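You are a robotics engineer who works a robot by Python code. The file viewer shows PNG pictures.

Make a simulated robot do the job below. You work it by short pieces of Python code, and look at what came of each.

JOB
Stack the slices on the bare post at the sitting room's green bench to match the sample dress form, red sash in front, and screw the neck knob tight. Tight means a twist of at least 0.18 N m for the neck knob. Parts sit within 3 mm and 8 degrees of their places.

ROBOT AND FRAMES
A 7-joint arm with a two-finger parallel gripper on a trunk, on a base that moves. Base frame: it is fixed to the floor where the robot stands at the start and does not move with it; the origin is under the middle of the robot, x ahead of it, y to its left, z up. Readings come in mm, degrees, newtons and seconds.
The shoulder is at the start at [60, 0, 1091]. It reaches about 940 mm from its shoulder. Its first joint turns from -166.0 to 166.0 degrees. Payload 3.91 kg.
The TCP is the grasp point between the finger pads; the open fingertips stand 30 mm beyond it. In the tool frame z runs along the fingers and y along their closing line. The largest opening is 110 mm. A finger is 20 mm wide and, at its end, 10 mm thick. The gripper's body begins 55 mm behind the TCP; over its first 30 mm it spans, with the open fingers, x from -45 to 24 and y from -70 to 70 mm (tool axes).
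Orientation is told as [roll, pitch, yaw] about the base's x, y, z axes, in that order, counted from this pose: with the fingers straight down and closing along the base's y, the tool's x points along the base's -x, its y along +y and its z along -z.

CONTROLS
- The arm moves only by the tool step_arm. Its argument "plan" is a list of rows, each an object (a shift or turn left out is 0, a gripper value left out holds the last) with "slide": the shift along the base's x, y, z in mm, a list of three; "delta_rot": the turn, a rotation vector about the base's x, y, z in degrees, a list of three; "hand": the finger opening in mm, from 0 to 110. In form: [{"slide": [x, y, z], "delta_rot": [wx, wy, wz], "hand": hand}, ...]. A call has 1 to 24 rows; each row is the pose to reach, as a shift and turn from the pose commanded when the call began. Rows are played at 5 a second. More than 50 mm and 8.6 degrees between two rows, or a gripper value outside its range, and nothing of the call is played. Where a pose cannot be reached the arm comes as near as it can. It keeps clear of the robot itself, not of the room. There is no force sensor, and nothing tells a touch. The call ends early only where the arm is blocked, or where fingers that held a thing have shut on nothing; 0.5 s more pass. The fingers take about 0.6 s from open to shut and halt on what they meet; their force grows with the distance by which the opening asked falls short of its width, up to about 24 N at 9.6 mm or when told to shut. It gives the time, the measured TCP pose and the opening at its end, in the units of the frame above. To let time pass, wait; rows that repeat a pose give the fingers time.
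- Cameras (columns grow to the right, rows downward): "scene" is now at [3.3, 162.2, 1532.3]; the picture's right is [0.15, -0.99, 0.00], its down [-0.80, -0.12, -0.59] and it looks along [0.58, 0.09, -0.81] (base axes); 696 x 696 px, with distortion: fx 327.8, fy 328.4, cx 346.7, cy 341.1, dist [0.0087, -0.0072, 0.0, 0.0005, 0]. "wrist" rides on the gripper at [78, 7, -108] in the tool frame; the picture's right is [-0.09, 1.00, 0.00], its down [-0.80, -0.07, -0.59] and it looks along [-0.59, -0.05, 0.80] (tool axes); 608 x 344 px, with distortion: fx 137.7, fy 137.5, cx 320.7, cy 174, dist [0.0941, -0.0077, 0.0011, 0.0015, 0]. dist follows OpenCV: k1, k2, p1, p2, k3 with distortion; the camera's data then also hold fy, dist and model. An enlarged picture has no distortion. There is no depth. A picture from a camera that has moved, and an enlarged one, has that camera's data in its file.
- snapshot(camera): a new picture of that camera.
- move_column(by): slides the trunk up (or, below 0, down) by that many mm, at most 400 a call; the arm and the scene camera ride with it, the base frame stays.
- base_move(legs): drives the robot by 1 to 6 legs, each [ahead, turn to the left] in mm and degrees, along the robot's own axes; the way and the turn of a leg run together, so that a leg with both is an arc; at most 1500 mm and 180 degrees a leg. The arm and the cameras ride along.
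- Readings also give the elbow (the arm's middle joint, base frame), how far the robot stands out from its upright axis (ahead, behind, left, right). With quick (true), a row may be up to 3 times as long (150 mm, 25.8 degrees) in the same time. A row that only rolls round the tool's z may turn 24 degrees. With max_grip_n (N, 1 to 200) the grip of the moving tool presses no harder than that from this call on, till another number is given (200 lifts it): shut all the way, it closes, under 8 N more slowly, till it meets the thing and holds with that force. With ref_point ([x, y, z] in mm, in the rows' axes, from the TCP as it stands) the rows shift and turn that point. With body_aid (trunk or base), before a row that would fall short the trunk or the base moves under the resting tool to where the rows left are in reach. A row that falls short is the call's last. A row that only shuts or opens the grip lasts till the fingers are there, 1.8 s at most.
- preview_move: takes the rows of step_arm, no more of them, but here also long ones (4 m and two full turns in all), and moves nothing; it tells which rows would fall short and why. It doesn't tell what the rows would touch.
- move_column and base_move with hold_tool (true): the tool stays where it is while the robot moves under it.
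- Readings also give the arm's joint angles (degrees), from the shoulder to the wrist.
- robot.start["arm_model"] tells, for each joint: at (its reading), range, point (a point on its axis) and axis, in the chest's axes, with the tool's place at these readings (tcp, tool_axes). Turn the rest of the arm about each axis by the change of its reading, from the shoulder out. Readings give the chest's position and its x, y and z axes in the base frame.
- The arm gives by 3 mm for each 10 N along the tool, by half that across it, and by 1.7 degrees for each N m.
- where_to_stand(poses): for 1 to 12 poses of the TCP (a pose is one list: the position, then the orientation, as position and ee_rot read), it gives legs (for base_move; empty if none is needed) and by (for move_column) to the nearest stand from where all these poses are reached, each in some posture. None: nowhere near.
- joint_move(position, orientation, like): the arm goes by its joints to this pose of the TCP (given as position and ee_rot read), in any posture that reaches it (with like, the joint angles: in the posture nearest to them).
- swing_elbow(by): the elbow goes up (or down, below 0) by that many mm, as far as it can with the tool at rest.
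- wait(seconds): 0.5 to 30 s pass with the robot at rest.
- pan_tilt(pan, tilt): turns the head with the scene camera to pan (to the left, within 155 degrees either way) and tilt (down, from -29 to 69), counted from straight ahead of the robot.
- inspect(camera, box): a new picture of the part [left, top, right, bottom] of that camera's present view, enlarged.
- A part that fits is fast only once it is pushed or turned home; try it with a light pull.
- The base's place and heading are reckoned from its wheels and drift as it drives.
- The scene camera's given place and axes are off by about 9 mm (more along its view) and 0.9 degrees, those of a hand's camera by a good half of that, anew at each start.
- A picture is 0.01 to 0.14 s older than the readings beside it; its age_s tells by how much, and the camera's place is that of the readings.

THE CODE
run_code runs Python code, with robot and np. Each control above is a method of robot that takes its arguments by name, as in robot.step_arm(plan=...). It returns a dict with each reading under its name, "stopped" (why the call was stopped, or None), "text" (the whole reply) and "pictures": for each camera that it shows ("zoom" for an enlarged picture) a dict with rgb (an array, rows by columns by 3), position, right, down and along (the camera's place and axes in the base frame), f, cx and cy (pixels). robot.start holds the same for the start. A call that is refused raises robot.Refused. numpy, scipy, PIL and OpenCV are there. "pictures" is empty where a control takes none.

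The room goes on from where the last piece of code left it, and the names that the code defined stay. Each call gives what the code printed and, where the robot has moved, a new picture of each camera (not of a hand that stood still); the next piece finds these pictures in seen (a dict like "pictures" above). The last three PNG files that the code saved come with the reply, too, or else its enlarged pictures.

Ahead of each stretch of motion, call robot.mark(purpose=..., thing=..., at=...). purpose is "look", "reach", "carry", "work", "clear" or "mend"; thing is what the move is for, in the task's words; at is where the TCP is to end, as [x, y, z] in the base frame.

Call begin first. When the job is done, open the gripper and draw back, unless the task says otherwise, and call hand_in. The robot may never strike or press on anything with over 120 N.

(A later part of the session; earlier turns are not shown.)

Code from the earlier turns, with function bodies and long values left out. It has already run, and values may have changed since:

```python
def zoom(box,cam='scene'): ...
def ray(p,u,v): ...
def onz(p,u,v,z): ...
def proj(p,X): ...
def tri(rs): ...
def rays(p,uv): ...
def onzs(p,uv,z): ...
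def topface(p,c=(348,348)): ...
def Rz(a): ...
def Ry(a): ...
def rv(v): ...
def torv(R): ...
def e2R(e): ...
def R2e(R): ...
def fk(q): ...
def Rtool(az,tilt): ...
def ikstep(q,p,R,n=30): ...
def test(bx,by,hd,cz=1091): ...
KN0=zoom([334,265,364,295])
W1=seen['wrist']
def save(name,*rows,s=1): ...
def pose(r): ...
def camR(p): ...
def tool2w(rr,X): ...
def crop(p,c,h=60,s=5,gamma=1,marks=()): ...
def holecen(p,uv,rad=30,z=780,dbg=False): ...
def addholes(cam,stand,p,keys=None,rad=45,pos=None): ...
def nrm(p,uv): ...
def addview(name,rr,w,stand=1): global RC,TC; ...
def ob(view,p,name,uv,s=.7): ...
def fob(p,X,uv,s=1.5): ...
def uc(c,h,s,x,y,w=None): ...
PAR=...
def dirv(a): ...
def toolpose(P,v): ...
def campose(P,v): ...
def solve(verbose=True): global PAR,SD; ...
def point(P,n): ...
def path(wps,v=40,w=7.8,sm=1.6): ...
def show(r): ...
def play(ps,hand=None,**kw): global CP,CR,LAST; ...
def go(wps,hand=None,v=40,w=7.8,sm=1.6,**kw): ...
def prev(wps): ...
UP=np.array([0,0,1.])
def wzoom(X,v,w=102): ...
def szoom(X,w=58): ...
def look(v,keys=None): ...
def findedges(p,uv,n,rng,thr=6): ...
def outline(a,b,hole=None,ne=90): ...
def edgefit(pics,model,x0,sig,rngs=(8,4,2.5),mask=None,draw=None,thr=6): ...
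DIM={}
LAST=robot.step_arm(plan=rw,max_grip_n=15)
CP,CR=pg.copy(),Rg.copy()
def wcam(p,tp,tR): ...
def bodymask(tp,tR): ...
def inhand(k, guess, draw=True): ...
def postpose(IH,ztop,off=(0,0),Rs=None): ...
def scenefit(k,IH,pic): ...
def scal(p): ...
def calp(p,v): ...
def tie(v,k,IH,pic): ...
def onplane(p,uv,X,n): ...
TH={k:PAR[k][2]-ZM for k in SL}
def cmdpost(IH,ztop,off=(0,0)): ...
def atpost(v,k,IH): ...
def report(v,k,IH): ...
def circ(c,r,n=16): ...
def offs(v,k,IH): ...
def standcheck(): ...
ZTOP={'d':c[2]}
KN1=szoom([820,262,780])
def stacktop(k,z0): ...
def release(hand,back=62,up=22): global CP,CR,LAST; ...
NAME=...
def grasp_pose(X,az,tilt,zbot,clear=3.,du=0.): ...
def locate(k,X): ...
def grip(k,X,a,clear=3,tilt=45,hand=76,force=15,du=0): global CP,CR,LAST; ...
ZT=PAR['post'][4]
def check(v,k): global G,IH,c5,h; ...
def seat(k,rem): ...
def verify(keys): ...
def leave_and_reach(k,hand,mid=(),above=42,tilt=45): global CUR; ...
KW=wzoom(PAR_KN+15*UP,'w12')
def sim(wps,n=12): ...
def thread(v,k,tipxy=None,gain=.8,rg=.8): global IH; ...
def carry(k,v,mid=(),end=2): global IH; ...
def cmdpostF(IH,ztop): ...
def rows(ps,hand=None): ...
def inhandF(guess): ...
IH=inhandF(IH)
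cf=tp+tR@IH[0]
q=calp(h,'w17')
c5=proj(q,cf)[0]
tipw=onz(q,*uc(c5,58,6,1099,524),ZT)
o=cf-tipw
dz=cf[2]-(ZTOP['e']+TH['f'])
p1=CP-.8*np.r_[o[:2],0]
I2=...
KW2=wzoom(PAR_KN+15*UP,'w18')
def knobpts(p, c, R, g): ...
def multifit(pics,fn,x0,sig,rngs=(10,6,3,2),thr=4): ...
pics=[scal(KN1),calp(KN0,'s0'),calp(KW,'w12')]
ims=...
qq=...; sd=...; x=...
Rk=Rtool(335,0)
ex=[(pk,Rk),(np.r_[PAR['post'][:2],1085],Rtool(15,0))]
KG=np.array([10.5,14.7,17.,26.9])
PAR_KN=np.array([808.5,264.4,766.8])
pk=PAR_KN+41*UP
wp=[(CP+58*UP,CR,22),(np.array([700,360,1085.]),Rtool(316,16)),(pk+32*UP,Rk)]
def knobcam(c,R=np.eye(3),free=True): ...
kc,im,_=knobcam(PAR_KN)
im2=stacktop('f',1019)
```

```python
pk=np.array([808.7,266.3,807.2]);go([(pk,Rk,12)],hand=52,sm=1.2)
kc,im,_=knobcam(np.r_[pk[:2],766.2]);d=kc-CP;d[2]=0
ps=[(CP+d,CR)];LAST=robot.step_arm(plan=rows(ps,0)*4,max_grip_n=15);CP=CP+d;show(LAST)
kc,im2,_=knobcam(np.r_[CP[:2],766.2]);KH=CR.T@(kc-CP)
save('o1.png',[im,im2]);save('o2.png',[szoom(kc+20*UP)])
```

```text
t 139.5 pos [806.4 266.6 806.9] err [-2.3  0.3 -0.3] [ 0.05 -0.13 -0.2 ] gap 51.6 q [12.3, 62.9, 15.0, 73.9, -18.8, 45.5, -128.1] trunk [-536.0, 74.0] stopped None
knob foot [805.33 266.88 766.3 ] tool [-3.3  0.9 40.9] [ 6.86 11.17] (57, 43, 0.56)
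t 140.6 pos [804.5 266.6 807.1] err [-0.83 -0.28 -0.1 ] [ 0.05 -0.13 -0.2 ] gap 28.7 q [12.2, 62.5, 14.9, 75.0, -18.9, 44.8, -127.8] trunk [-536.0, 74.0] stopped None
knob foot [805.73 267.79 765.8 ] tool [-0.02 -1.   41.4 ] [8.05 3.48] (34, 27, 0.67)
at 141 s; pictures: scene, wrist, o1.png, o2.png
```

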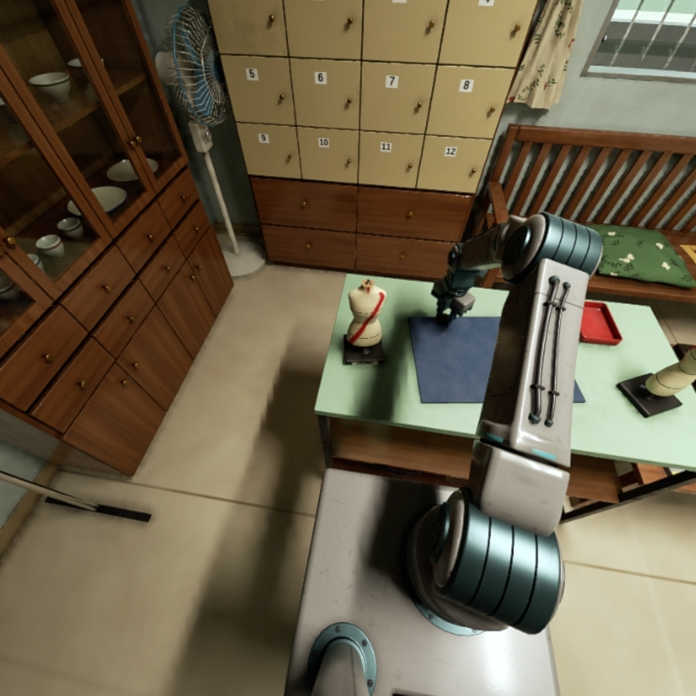

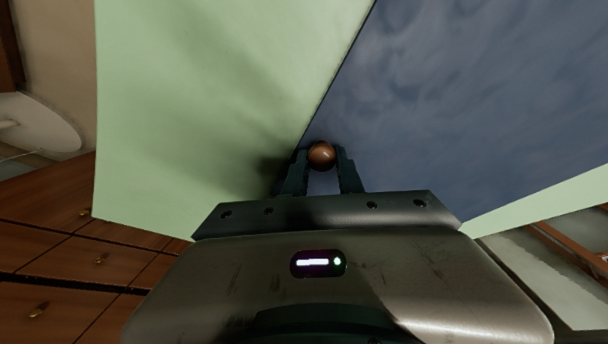

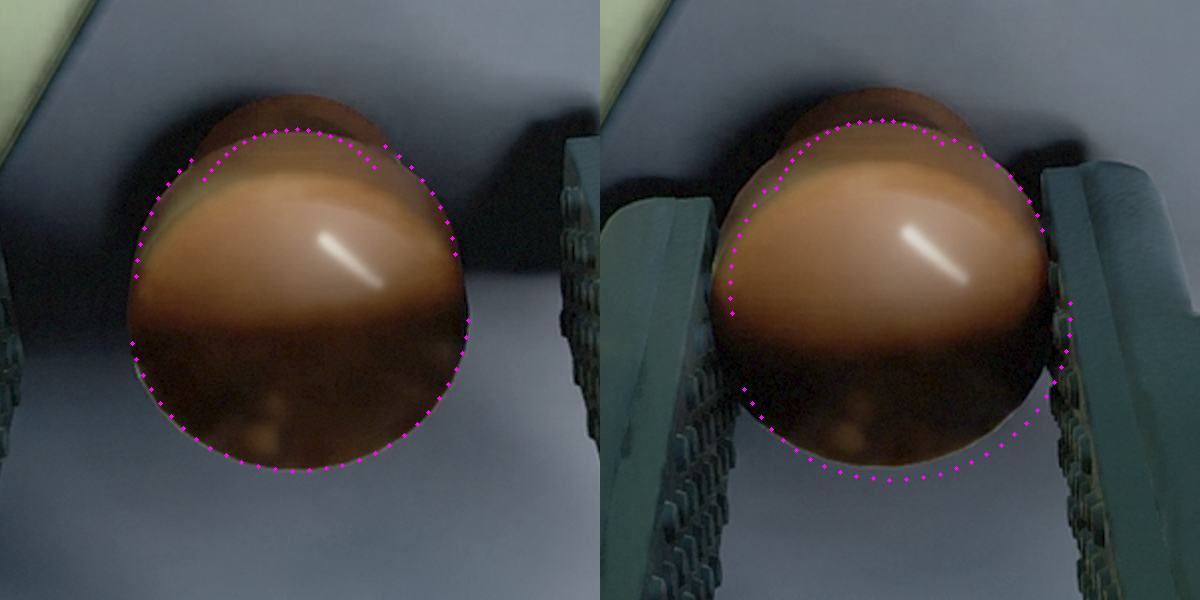

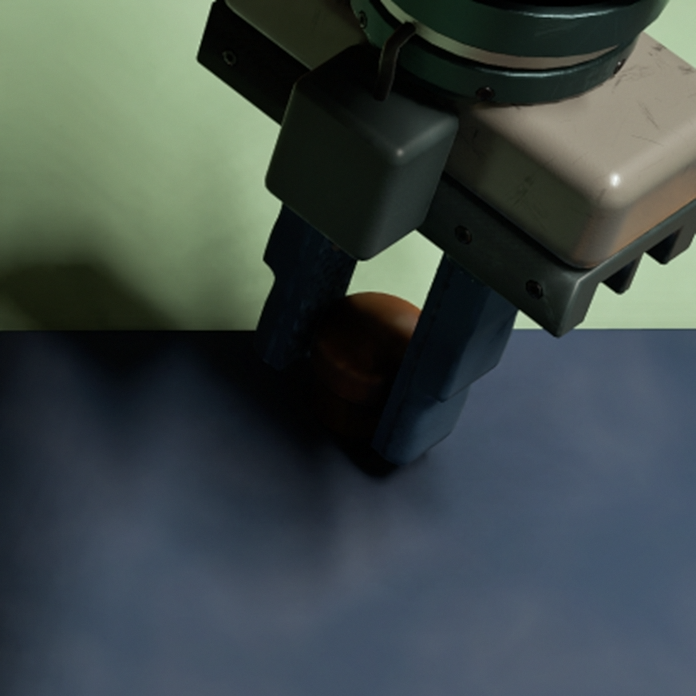

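```python
def knobpts2(p,c,R,g,far=np.arange(114,247,6),side=np.r_[-66:-35:6,36:67:6],stem=np.arange(-42,43,6)):
    d=R.T@(p['position']-c);a0=np.degrees(np.arctan2(d[1],d[0]));P=[];T=[]
    for r,hh,rg in ((g[0],0,stem),(g[1],g[2],side),(g[1],g[3],far)):
        for a in rg:P.append(r*dirv(a0+a)+hh*UP);T.append(dirv(a0+a+90))
    return np.array(P)@R.T+c,np.array(T)@R.T
def knobcam(c,zfree=False):
    u,t=proj(wcam(W1,CP,CR),c+16*UP)[0];p=wcam(zoom([int(u-51),int(t-29),int(u+51),int(t+29)],'wrist'),CP,CR);res=[]
    for dx in (-3,0,3):
        c0=c+dx*CR[:,0]
        x,sd,qq,ims=multifit([p],lambda p,x:knobpts2(p,c0+x*[1,1,zfree],np.eye(3),KG),np.zeros(3),np.array([3,3,3.]),rngs=(8,5,3,2),thr=3)
        res.append((qq[1]-qq[2],c0+x*[1,1,zfree],ims[0],qq))
    _,k,im,qq=max(res,key=lambda r:r[0]);print('knob foot',k,'tool',CR.T@(k-CP),qq);return k,im,p
kc,im,_=knobcam(np.r_[CP[:2],766.3]);kc2,im2,_=knobcam(kc,True);save('o1.png',[im,im2])
```

```text
knob foot [809.06 265.12 766.3 ] tool [ 4.12  0.02 40.9 ] (44, 41, 0.26)
knob foot [808.96 265.21 766.04] tool [ 3.99 -0.02 41.16] (45, 45, 0.27)
at 141 s; pictures: o1.png
```

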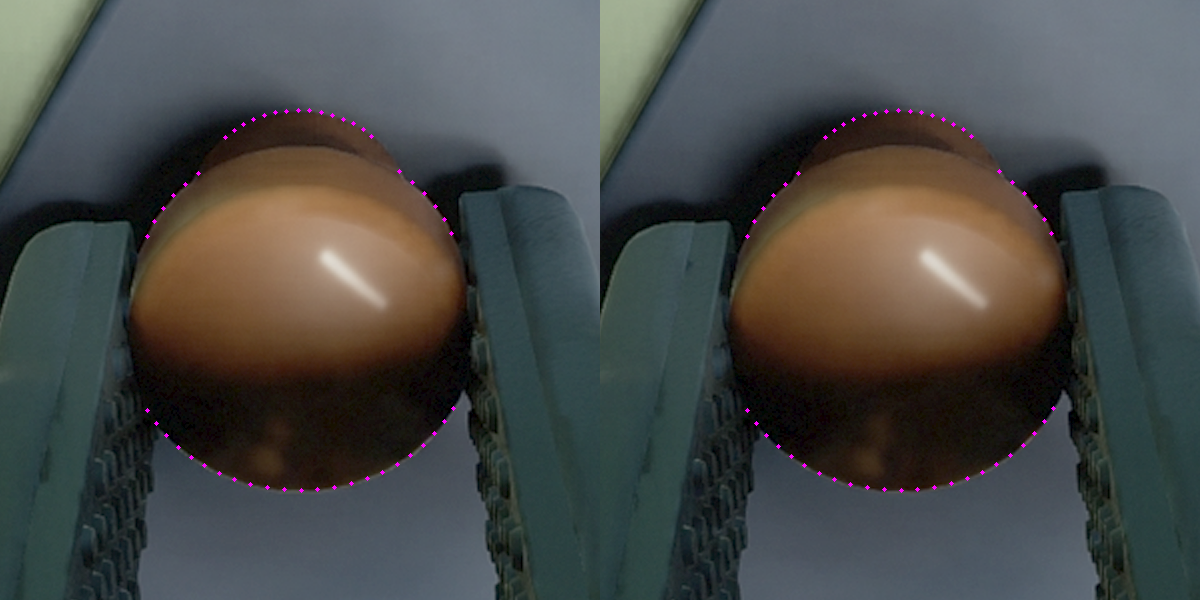

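```python
tg=CP+3.9*CR[:,0]
robot.mark(purpose='mend',thing='neck knob',at=tg.tolist())
play([(CP.copy(),CR),(CP+2*CR[:,0],CR),(tg,CR)],38)
kc,im,_=knobcam(np.r_[CP[:2],766.2],True);d=kc-CP;d[2]=0
if np.linalg.norm(d)<1.6:
    d*=.8;ps=[(CP+d,CR)];LAST=robot.step_arm(plan=rows(ps,38)+rows(ps,0),max_grip_n=15);CP=CP+d;show(LAST)
kc,im2,_=knobcam(np.r_[CP[:2],766.2],True);KH=CR.T@(kc-CP);save('o1.png',[im,im2])
```

```text
t 141.9 pos [808.  265.6 807.5] err [-0.87  0.37  0.3 ] [ 0.05 -0.13 -0.2 ] gap 37.5 q [12.4, 62.8, 15.0, 74.2, -18.8, 45.3, -128.1] trunk [-536.0, 74.0] stopped None
knob foot [809.57 265.12 765.53] tool [ 0.68 -0.2  41.67] (48, 46, 0.25)
t 142.8 pos [808.4 264.6 807.2] err [-1.03 -0.54  0.  ] [ 0.05 -0.13 -0.2 ] gap 28.4 q [12.5, 63.0, 15.0, 73.7, -18.8, 45.6, -128.2] trunk [-536.0, 74.0] stopped None
knob foot [808.51 265.6  765.98] tool [-1.02 -0.03 41.22] (47, 44, 0.28)
at 143 s; pictures: scene, wrist, o1.png
```

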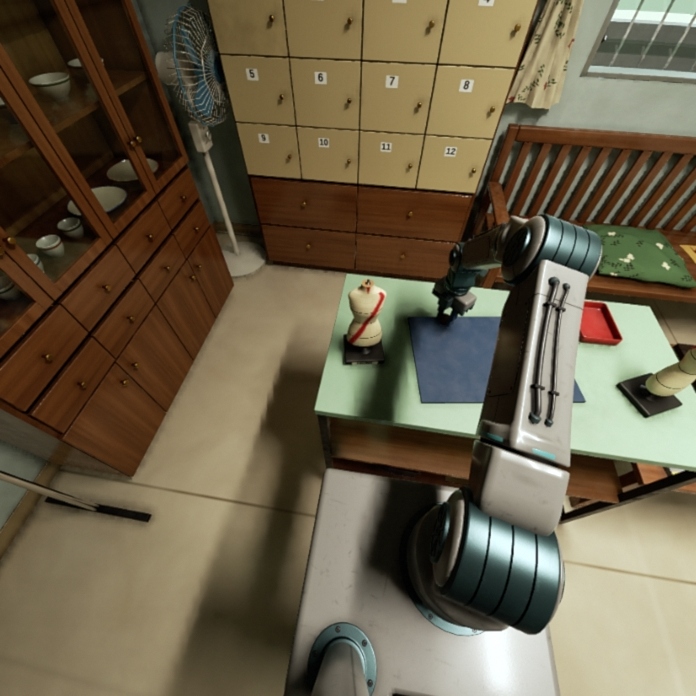

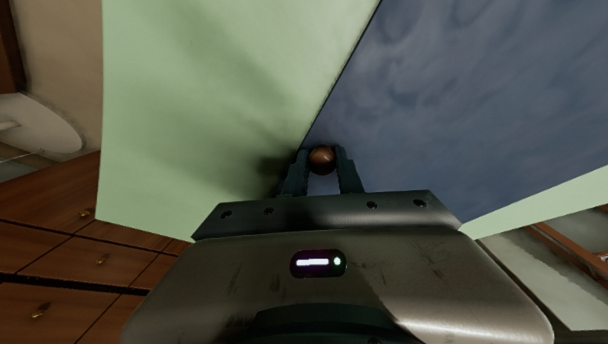

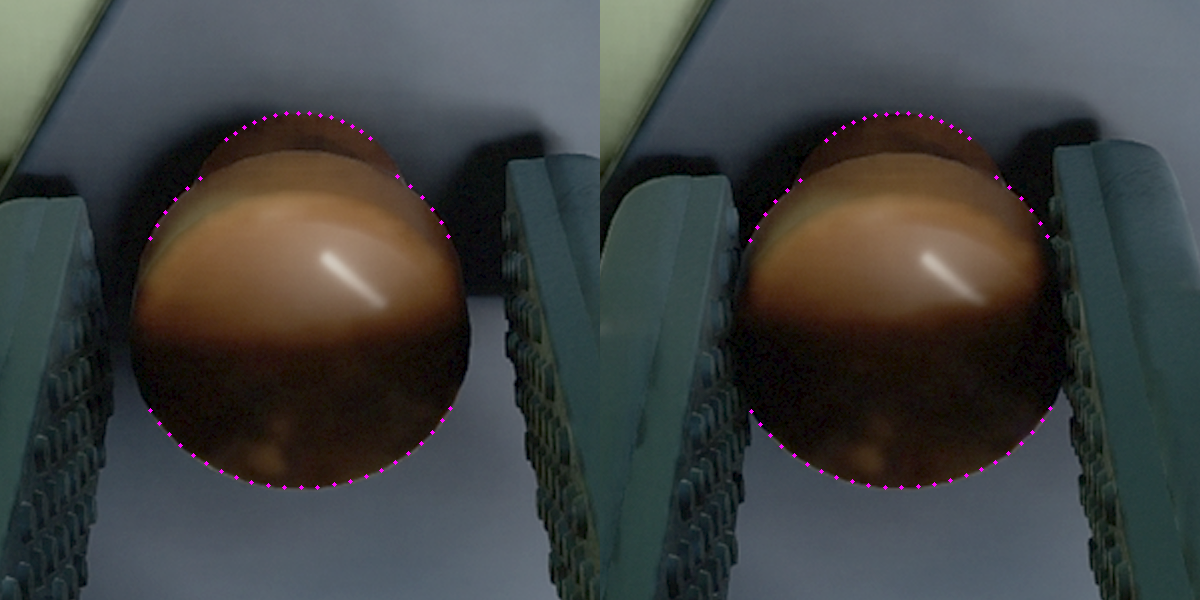

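```python
PXY=PAR['post'][:2].copy();Rk2=Rtool(22,0)
def kcmd(z,R,KH):return np.r_[PXY,z]-R@KH-np.array([-.4,.4,-.3])
over=kcmd(ZT+20,Rk2,KH);dv=np.r_[CP[:2]-PXY,0];dv/=np.linalg.norm(dv)
wp=[(CP+45*UP,CR,22),(over+80*dv,Rk2),(over,Rk2,30),(kcmd(ZT+6,Rk2,KH),Rk2,8)]
t=robot.preview_move(plan=rows([x[:2] for x in wp]))['text'];print(t)
robot.mark(purpose='carry',thing='neck knob',at=kcmd(ZT-5,Rk2,KH).tolist())
if 'every row' in t:
    go(wp)
    kc,im,pw=knobcam(CP+CR@KH,True);KH=CR.T@(kc-CP)
    G=szoom(np.r_[PXY,1035]);save('o1.png',[G]);save('o2.png',[wzoom(np.r_[PXY,1035],(look('w19',[]),'w19')[1])],s=2)
```

```text
every row is in reach
t 146.5 pos [ 612.2  439.6 1076.9] err [ 0.9  -0.43  0.43] [ 0.13 -0.06 -0.1 ] gap 28.4 q [4.4, 29.8, 35.1, 92.4, -18.5, 63.5, -148.0] trunk [-536.0, 74.0] stopped None
knob foot [ 610.7   439.71 1035.92] tool [-0.68  0.08 40.55] (49, 43, 0.31)
at 146 s; pictures: scene, wrist, o1.png, o2.png
```

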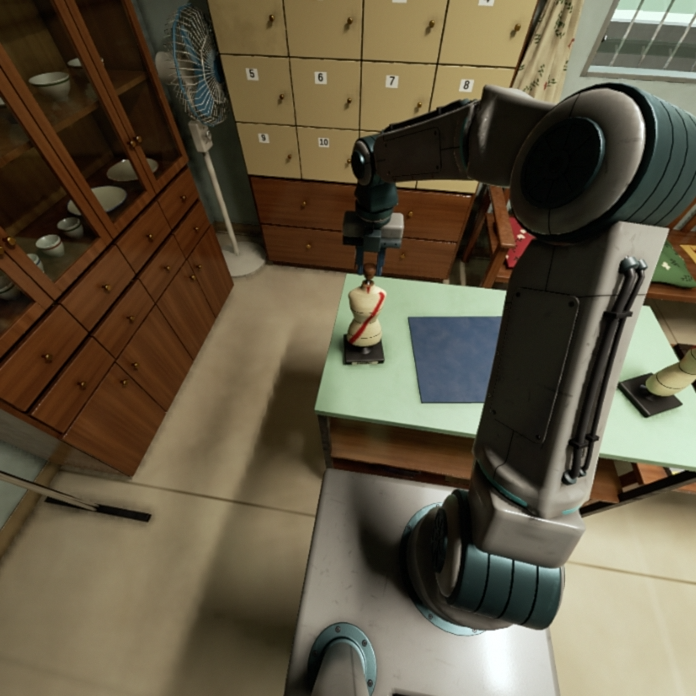

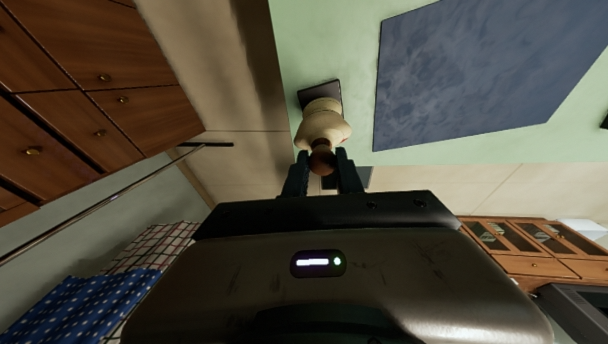

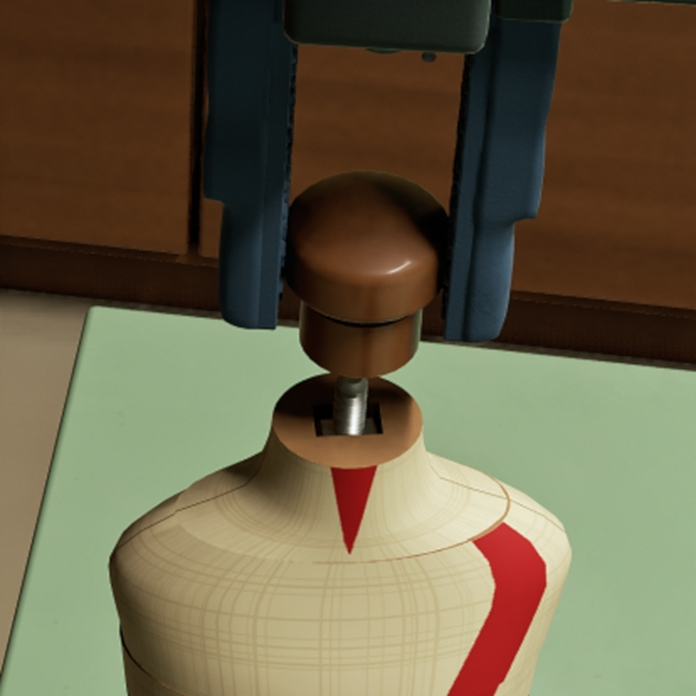

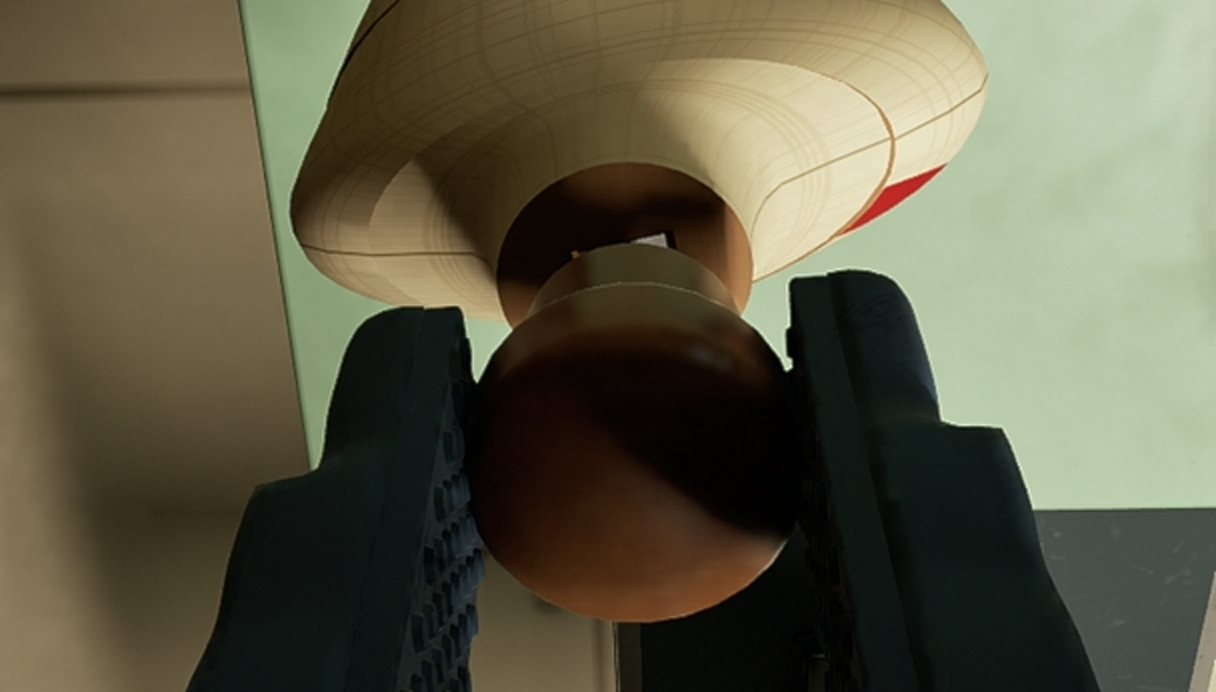

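```python
ZN=1018.8
def anchor(p,arc=90):
    d=p['position'][:2]-PXY;a0=np.arctan2(d[1],d[0]);P,T=outline(*DIM['f'][1:]);R=Rz(PAR['post'][2]);P=P[:90]@R.T;T=T[:90]@R.T
    k=np.cos(np.arctan2(P[:,1],P[:,0])-a0)>np.cos(np.radians(arc))
    x,sd,qq,ims=edgefit([p],lambda x:(P[k]+np.r_[PXY+x,ZN],T[k]),np.zeros(2),np.array([3,3.]),rngs=(8,5,3,2),thr=4)
    q=dict(p);q['position']=p['position']-np.r_[x,0];print('anchor',x,qq,end='; ');return q
def knobstereo(guess,wrist=True):
    G=anchor(scal(szoom(np.r_[PXY,1030])));pics=[G]
    if wrist:
        u,t=proj(wcam(W1,CP,CR),guess+8*UP)[0];tp,tR=pose(LAST);pics.append(anchor(wcam(zoom([int(u-51),int(t-29),int(u+51),int(t+29)],'wrist'),(tp+CP)/2,CR)))
    x,sd,qq,ims=multifit(pics,lambda p,x:knobpts2(p,x,np.eye(3),KG),guess,np.array([3,3,3.]),rngs=(8,5,3,2),thr=3)
    print('knob foot rel. post',x[:2]-PXY,'above neck',round(x[2]-ZN,2),qq);save('o1.png',ims);return x
ks=knobstereo(kc+[.5,0,0]);tp,tR=toolpose(PAR,'w19');print(tp+tR@KH-np.r_[PXY,ZN],tp-CP)
```

```text
anchor [-0.25  0.15] (44, 43, 0.04); anchor [-0.38 -0.18] (45, 45, 0.0); knob foot rel. post [ 1.92 -0.35] above neck 17.88 (82, 67, 0.33)
[ 2.1  -1.14 17.87] [ 1.29 -0.88  0.76]
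at 146 s; pictures: o1.png
```

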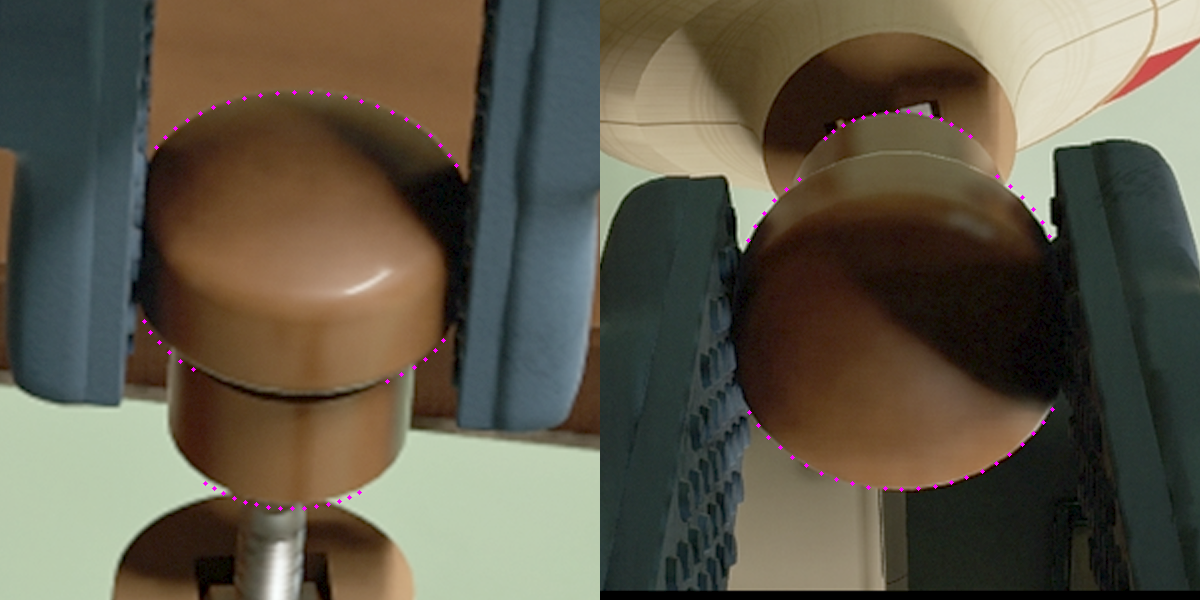

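```python
go([(CP+[-1.6,.3,-6.6],CR,3)],sm=1);ks=knobstereo(np.r_[PXY,ZN+11.2])
```

```text
t 147.4 pos [ 609.3  440.5 1069.6] err [-0.4   0.17 -0.27] [ 0.13 -0.06 -0.1 ] gap 28.4 q [4.2, 30.1, 34.9, 93.3, -18.7, 62.5, -147.5] trunk [-536.0, 74.0] stopped None
anchor [-0.31  0.16] (43, 42, 0.21); anchor [-0.68 -0.47] (45, 45, 0.24); knob foot rel. post [-0.02  0.53] above neck 10.94 (95, 64, 0.67)
at 147 s; pictures: scene, wrist, o1.png
```

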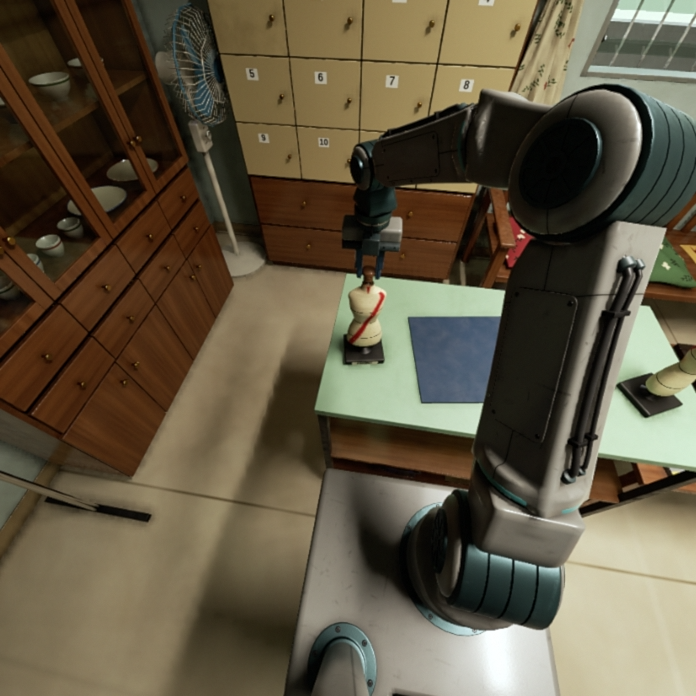

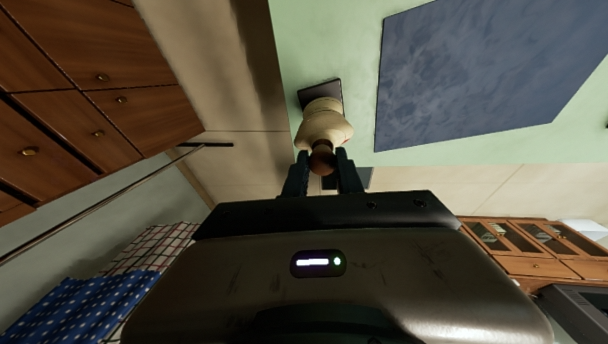

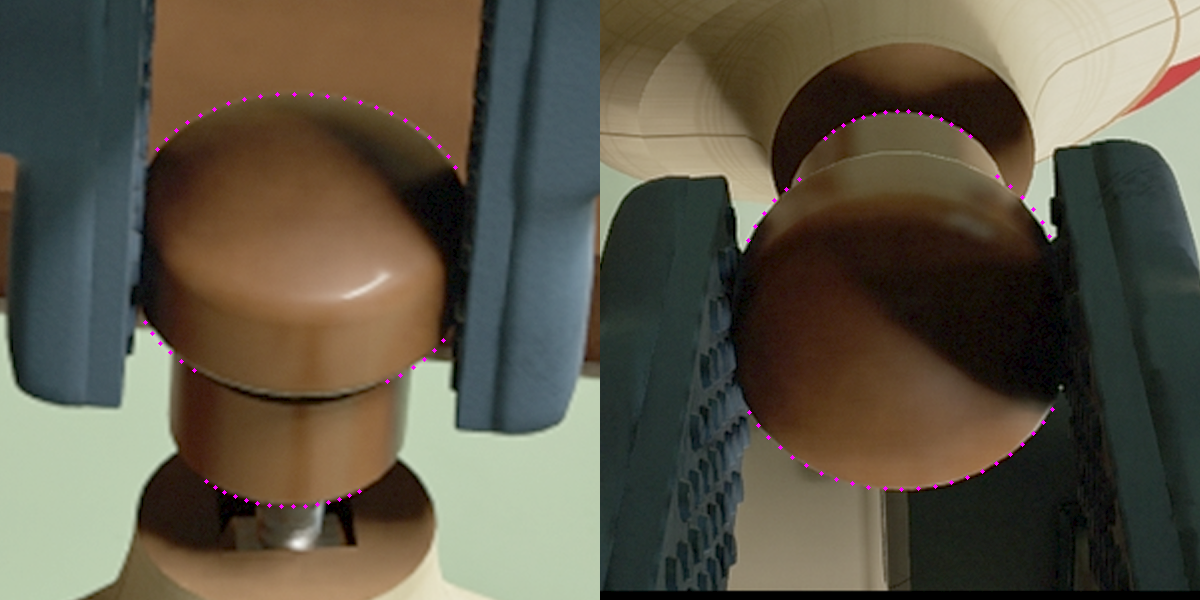

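```python
Z0=CP[2]-(ks[2]-ZN)  # commanded height at which the unloaded knob would touch the neck
go([(CP+[0,-.3,-4.5],CR,2)],sm=1);ks=knobstereo(np.r_[PXY,ZN+7]);print('commanded gap',CP[2]-Z0);kc,im,pw=knobcam(CP+CR@KH,True)
```

```text
t 148.5 pos [ 608.8  439.  1065.8] err [-0.9  -1.03  0.43] [ 0.17 -0.15 -0.1 ] gap 28.4 q [4.2, 30.2, 34.8, 93.9, -18.9, 61.7, -147.4] trunk [-536.0, 74.0] stopped None
anchor [-0.11  0.06] (42, 40, 0.2); anchor [-1.02 -0.38] (44, 44, 0.03); knob foot rel. post [-0.24 -0.54] above neck 6.28 (94, 68, 0.48)
commanded gap 6.438242533734638
knob foot [ 609.22  439.7  1025.02] tool [-0.56  0.14 40.35] (47, 44, 0.24)
at 148 s; pictures: scene, wrist, o1.png
```

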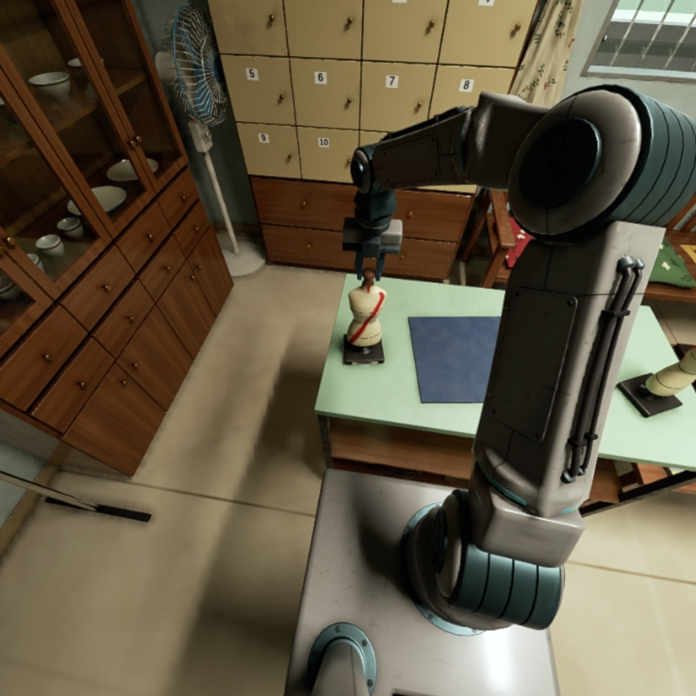

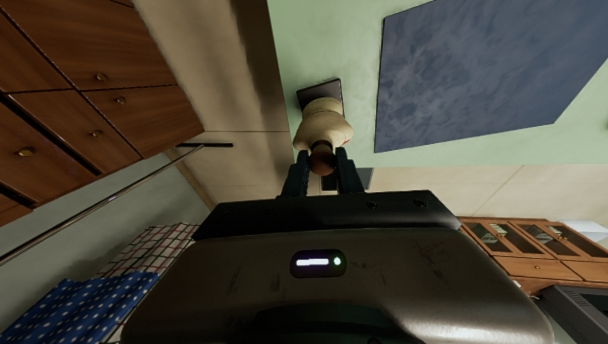

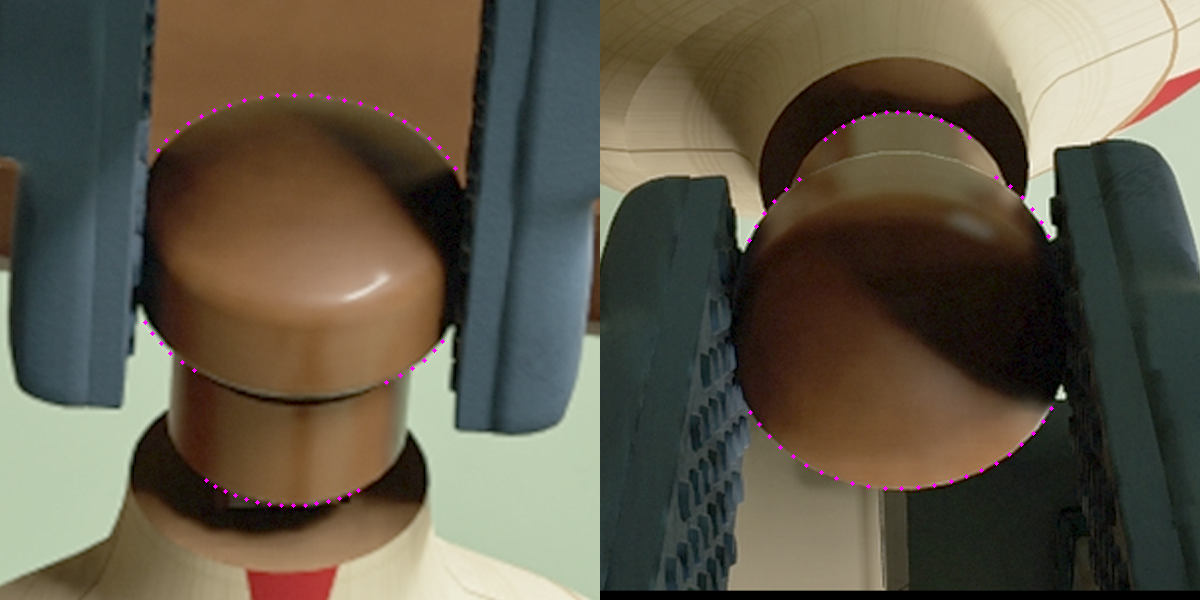

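```python
go([(CP+[.1,.2,-3.5],CR,2)],sm=1);ks=knobstereo(np.r_[PXY,ZN+4]);print('commanded gap',CP[2]-Z0);kc,im,pw=knobcam(CP+CR@KH,True)
```

```text
t 149.2 pos [ 609.3  441.1 1062.6] err [-0.5   0.87  0.73] [ 0.07 -0.19 -0.1 ] gap 28.4 q [4.1, 30.5, 34.7, 93.9, -19.1, 61.5, -147.2] trunk [-536.0, 74.0] stopped None
anchor [-0.29  0.21] (41, 39, 0.22); anchor [-0.82  0.53] (45, 45, 0.26); knob foot rel. post [ 0.39 -0.05] above neck 3.66 (98, 64, 0.79)
commanded gap 2.9382425337346376
knob foot [ 609.33  439.91 1021.31] tool [-0.55  0.12 40.56] (47, 44, 0.25)
at 149 s; pictures: scene, wrist, o1.png
```

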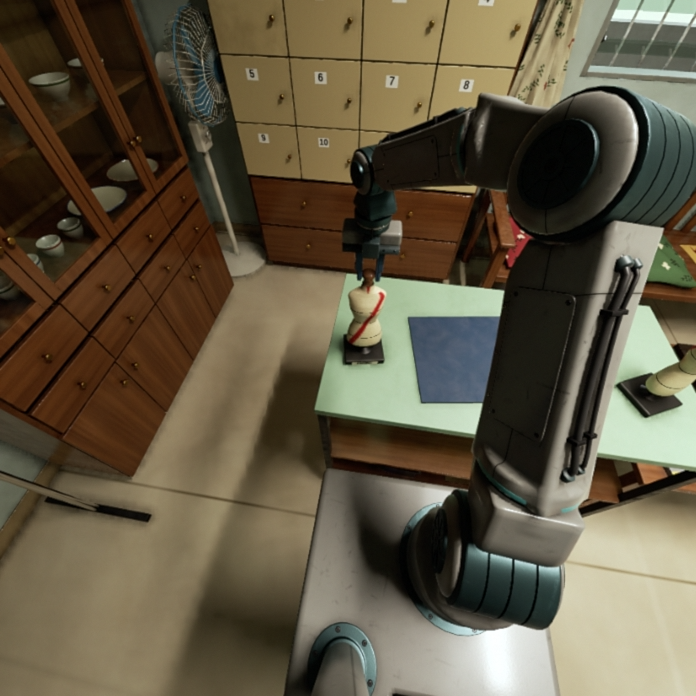

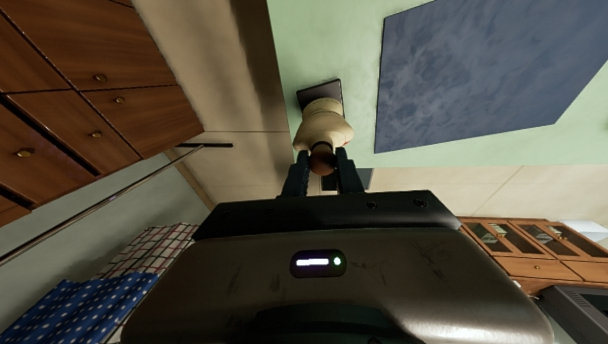

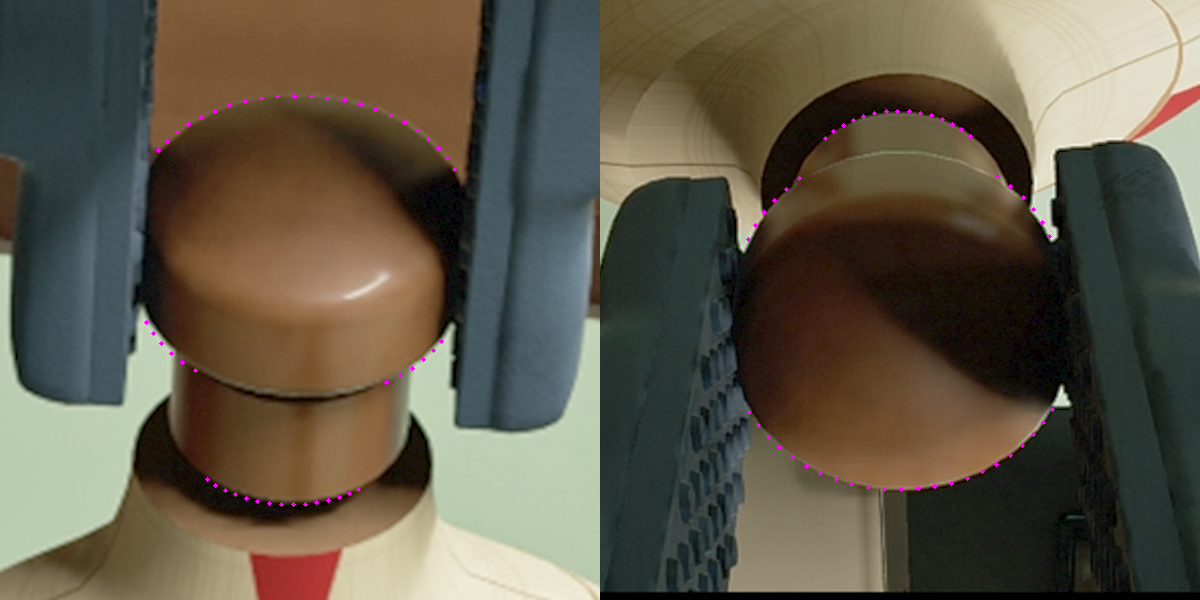

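```python
robot.mark(purpose='work',thing='neck knob',at=[CP[0],CP[1],Z0])
go([(CP+[0,0,-2.],CR,2)],sm=1);ks=knobstereo(np.r_[PXY,ZN+3]);print('commanded gap',CP[2]-Z0);kc,im,pw=knobcam(CP+CR@KH,True)
```

```text
t 149.7 pos [ 609.3  441.1 1062.6] err [-0.5   0.87  2.73] [ 0.07 -0.19 -0.1 ] gap 28.4 q [4.0, 30.6, 34.7, 93.8, -19.2, 61.5, -147.1] trunk [-536.0, 74.0] stopped None
anchor [-0.16  0.07] (42, 39, 0.21); anchor [-0.45  0.64] (45, 44, 0.27); knob foot rel. post [0.48 0.1 ] above neck 3.48 (87, 46, 0.87)
commanded gap 0.9382425337346376
knob foot [ 609.35  439.91 1019.36] tool [-0.53  0.13 40.51] (47, 43, 0.24)
at 150 s; pictures: scene, wrist, o1.png
```

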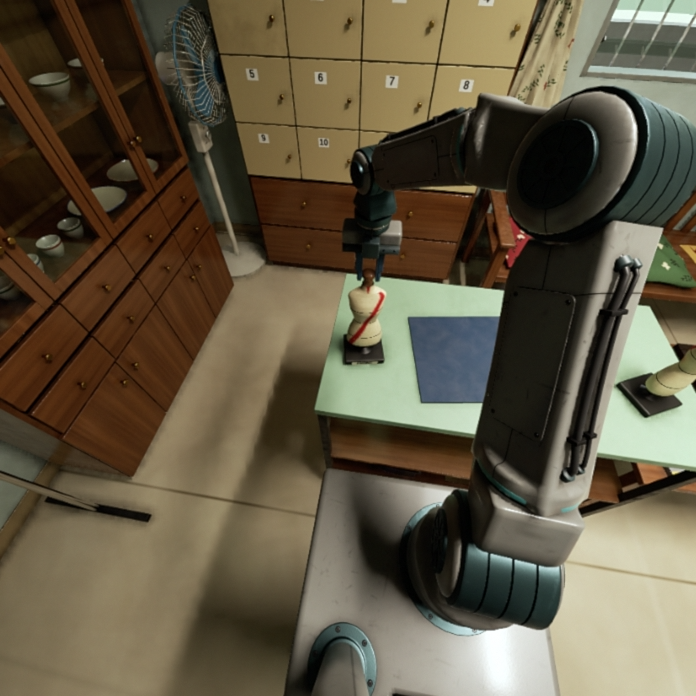

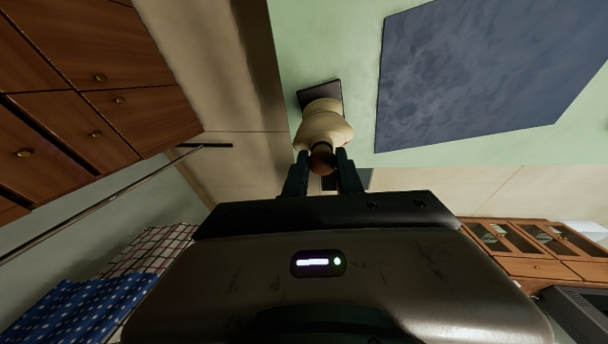

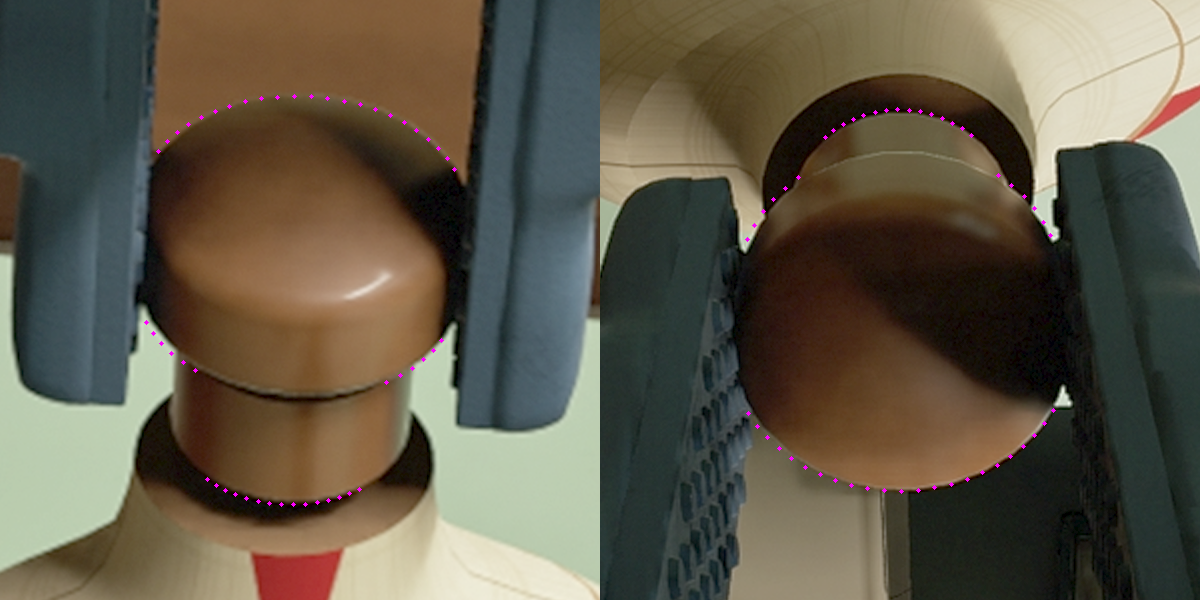

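```python
KH=np.array([-.7,0,40.6]);AX=(CP+CR@KH)[:2].copy();LOG=[];TURN=0
def twist(deg,dz=0,step=15,hand=None,off=None,**kw):
    global TURN
    off=KH*[1,1,0] if off is None else off
    n=int(np.ceil(abs(deg)/step))+1;w=np.ones(n);w[0]=w[-1]=.5;s=np.cumsum(w)/w.sum();ps=[]
    for u in s:
        R=Rz(deg*u)@CR;ps.append((np.r_[AX,CP[2]+dz*u]-R@off,R))
    play(ps,hand,**kw)
    if hand is None:TURN-=deg
def gapscene():
    raw=szoom(np.r_[PXY,1030]);G=anchor(scal(raw),70);a0=np.degrees(np.arctan2(*(G['position'][:2]-PXY)[::-1]))
    z0=LOG[-1]['gap'] if LOG else 3.4;best=[]
    for zz in (z0,z0-1.2):
        def fn(p,x):
            aa=np.arange(-75,76,5)+a0;return np.array([KG[0]*dirv(a) for a in aa])+np.r_[PXY,ZN+x[0]]+x[1]*dirv(a0+90),np.array([dirv(a+90) for a in aa])
        x,sd,qq,ims=multifit([G],fn,[zz,0],np.array([3,1.]),rngs=(5,3,2),thr=2);best.append((qq[1]-qq[2],x,qq))
    _,x,qq=max(best,key=lambda b:b[0])
    u,t=proj(wcam(W1,CP,CR),CP-24*UP)[0];w=zoom([int(u-51),int(t-29),int(u+51),int(t+29)],'wrist')
    LOG.append(dict(turn=TURN,gap=x[0],G=G,w=w,CP=CP.copy(),CR=CR.copy(),r=LAST));print('turn',TURN,'gap',x,qq,'commanded',round(CP[2]-Z0,2))
    standcheck()
    pics=[[crop(l['G'],proj(l['G'],np.r_[PXY,1034])[0],130,2,.6),crop(l['w'],(304,173),130,2,.5)] for l in LOG[-2:]]
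    save('o1.png',*pics)
gapscene()
try: twist(-180,-.3)
except robot.Refused as e: print(e);twist(-180,-.3,step=8.4)
gapscene()
```

```text
anchor [-0.16  0.08] (32, 31, 0.21); turn 0 gap [4.29 0.31] (30, 23, 0.26) commanded 0.94
stand shift px [([0.4, -0.4], 1.0), ([0.4, -0.4], 1.0)]
t 152.7 pos [ 609.9  439.2 1062. ] err [ 1.4  -0.51  2.43] [-0.09 -0.58 -0.  ] gap 28.4 q [-23.6, 26.7, -3.3, 94.1, 1.3, 58.9, 16.7] trunk [-536.0, 74.0] stopped None
anchor [-0.28  0.1 ] (31, 31, 0.21); turn 180 gap [3.83 0.32] (29, 26, 0.27) commanded 0.64
stand shift px [([0.4, -0.2], 1.0), ([0.4, -0.2], 1.0)]
at 153 s; pictures: scene, wrist, o1.png
```

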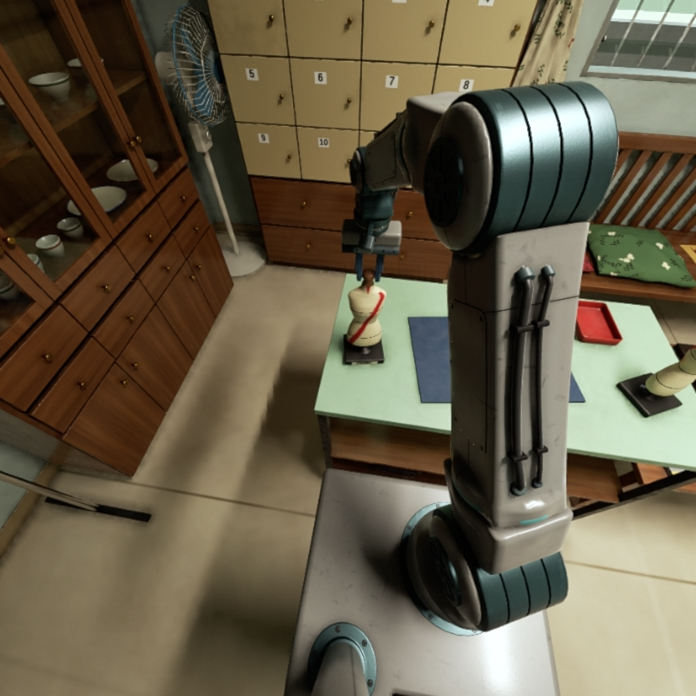

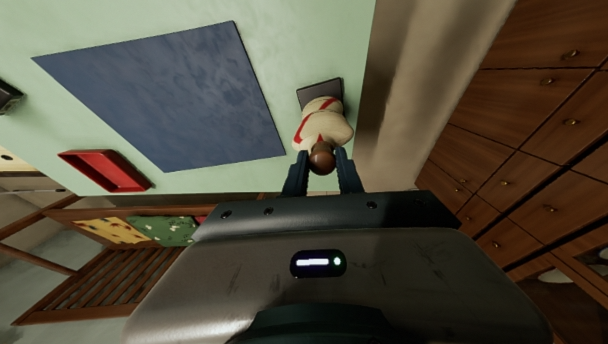

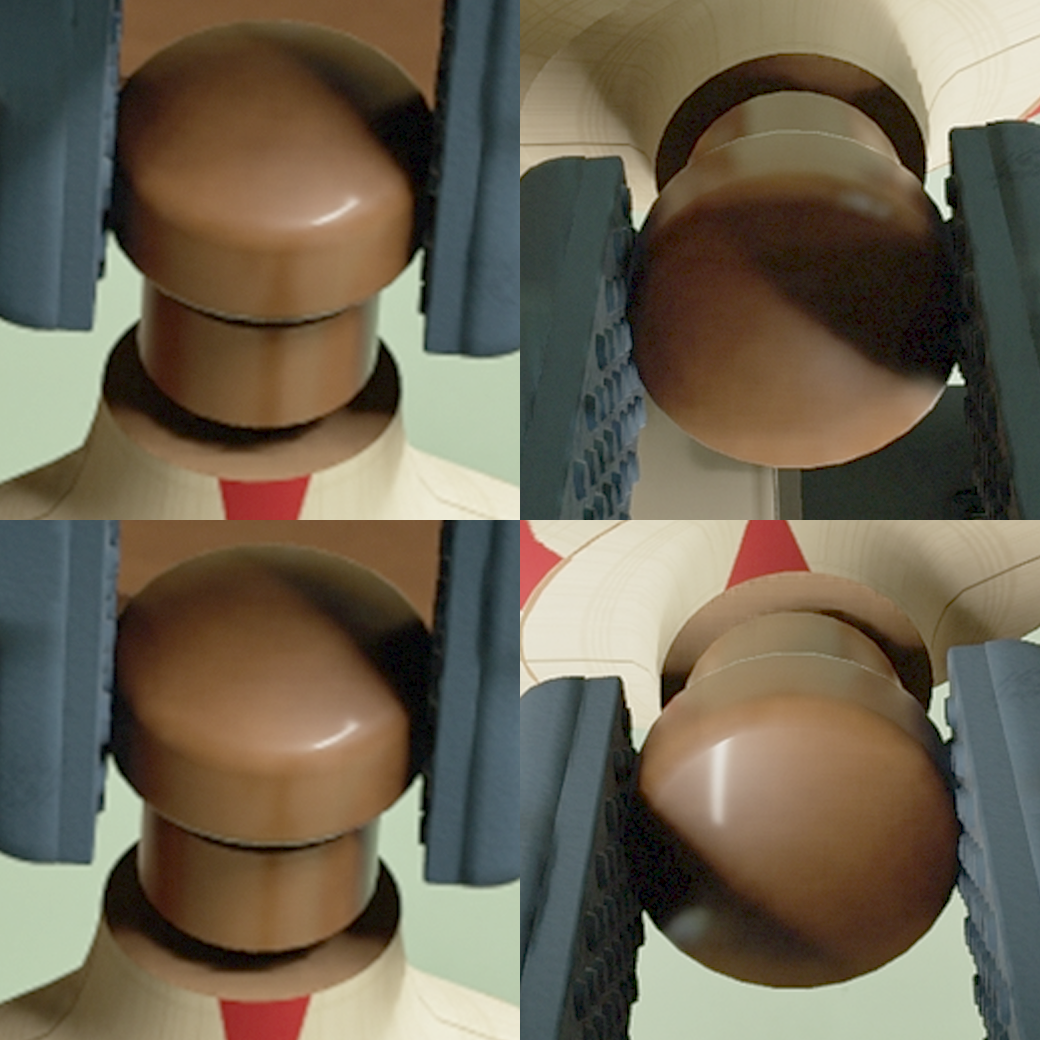

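```python
AX=AX+[.5,-.1];KH=np.array([-.5,0,40.6])
twist(-140,+1.0,step=18);gapscene()
```

```text
t 154.9 pos [ 610.4  439.5 1061.6] err [ 0.52 -0.81  1.03] [-0.09  0.05  0.1 ] gap 28.4 q [-45.6, 30.7, -34.2, 93.8, 19.0, 61.5, 142.5] trunk [-536.0, 74.0] stopped None
anchor [-0.36  0.2 ] (31, 28, 0.01); turn 320 gap [3.51 0.37] (24, 22, 0.23) commanded 1.64
stand shift px [([-0.4, 0.2], 1.0), ([-0.4, 0.2], 1.0)]
at 155 s; pictures: scene, wrist, o1.png
```

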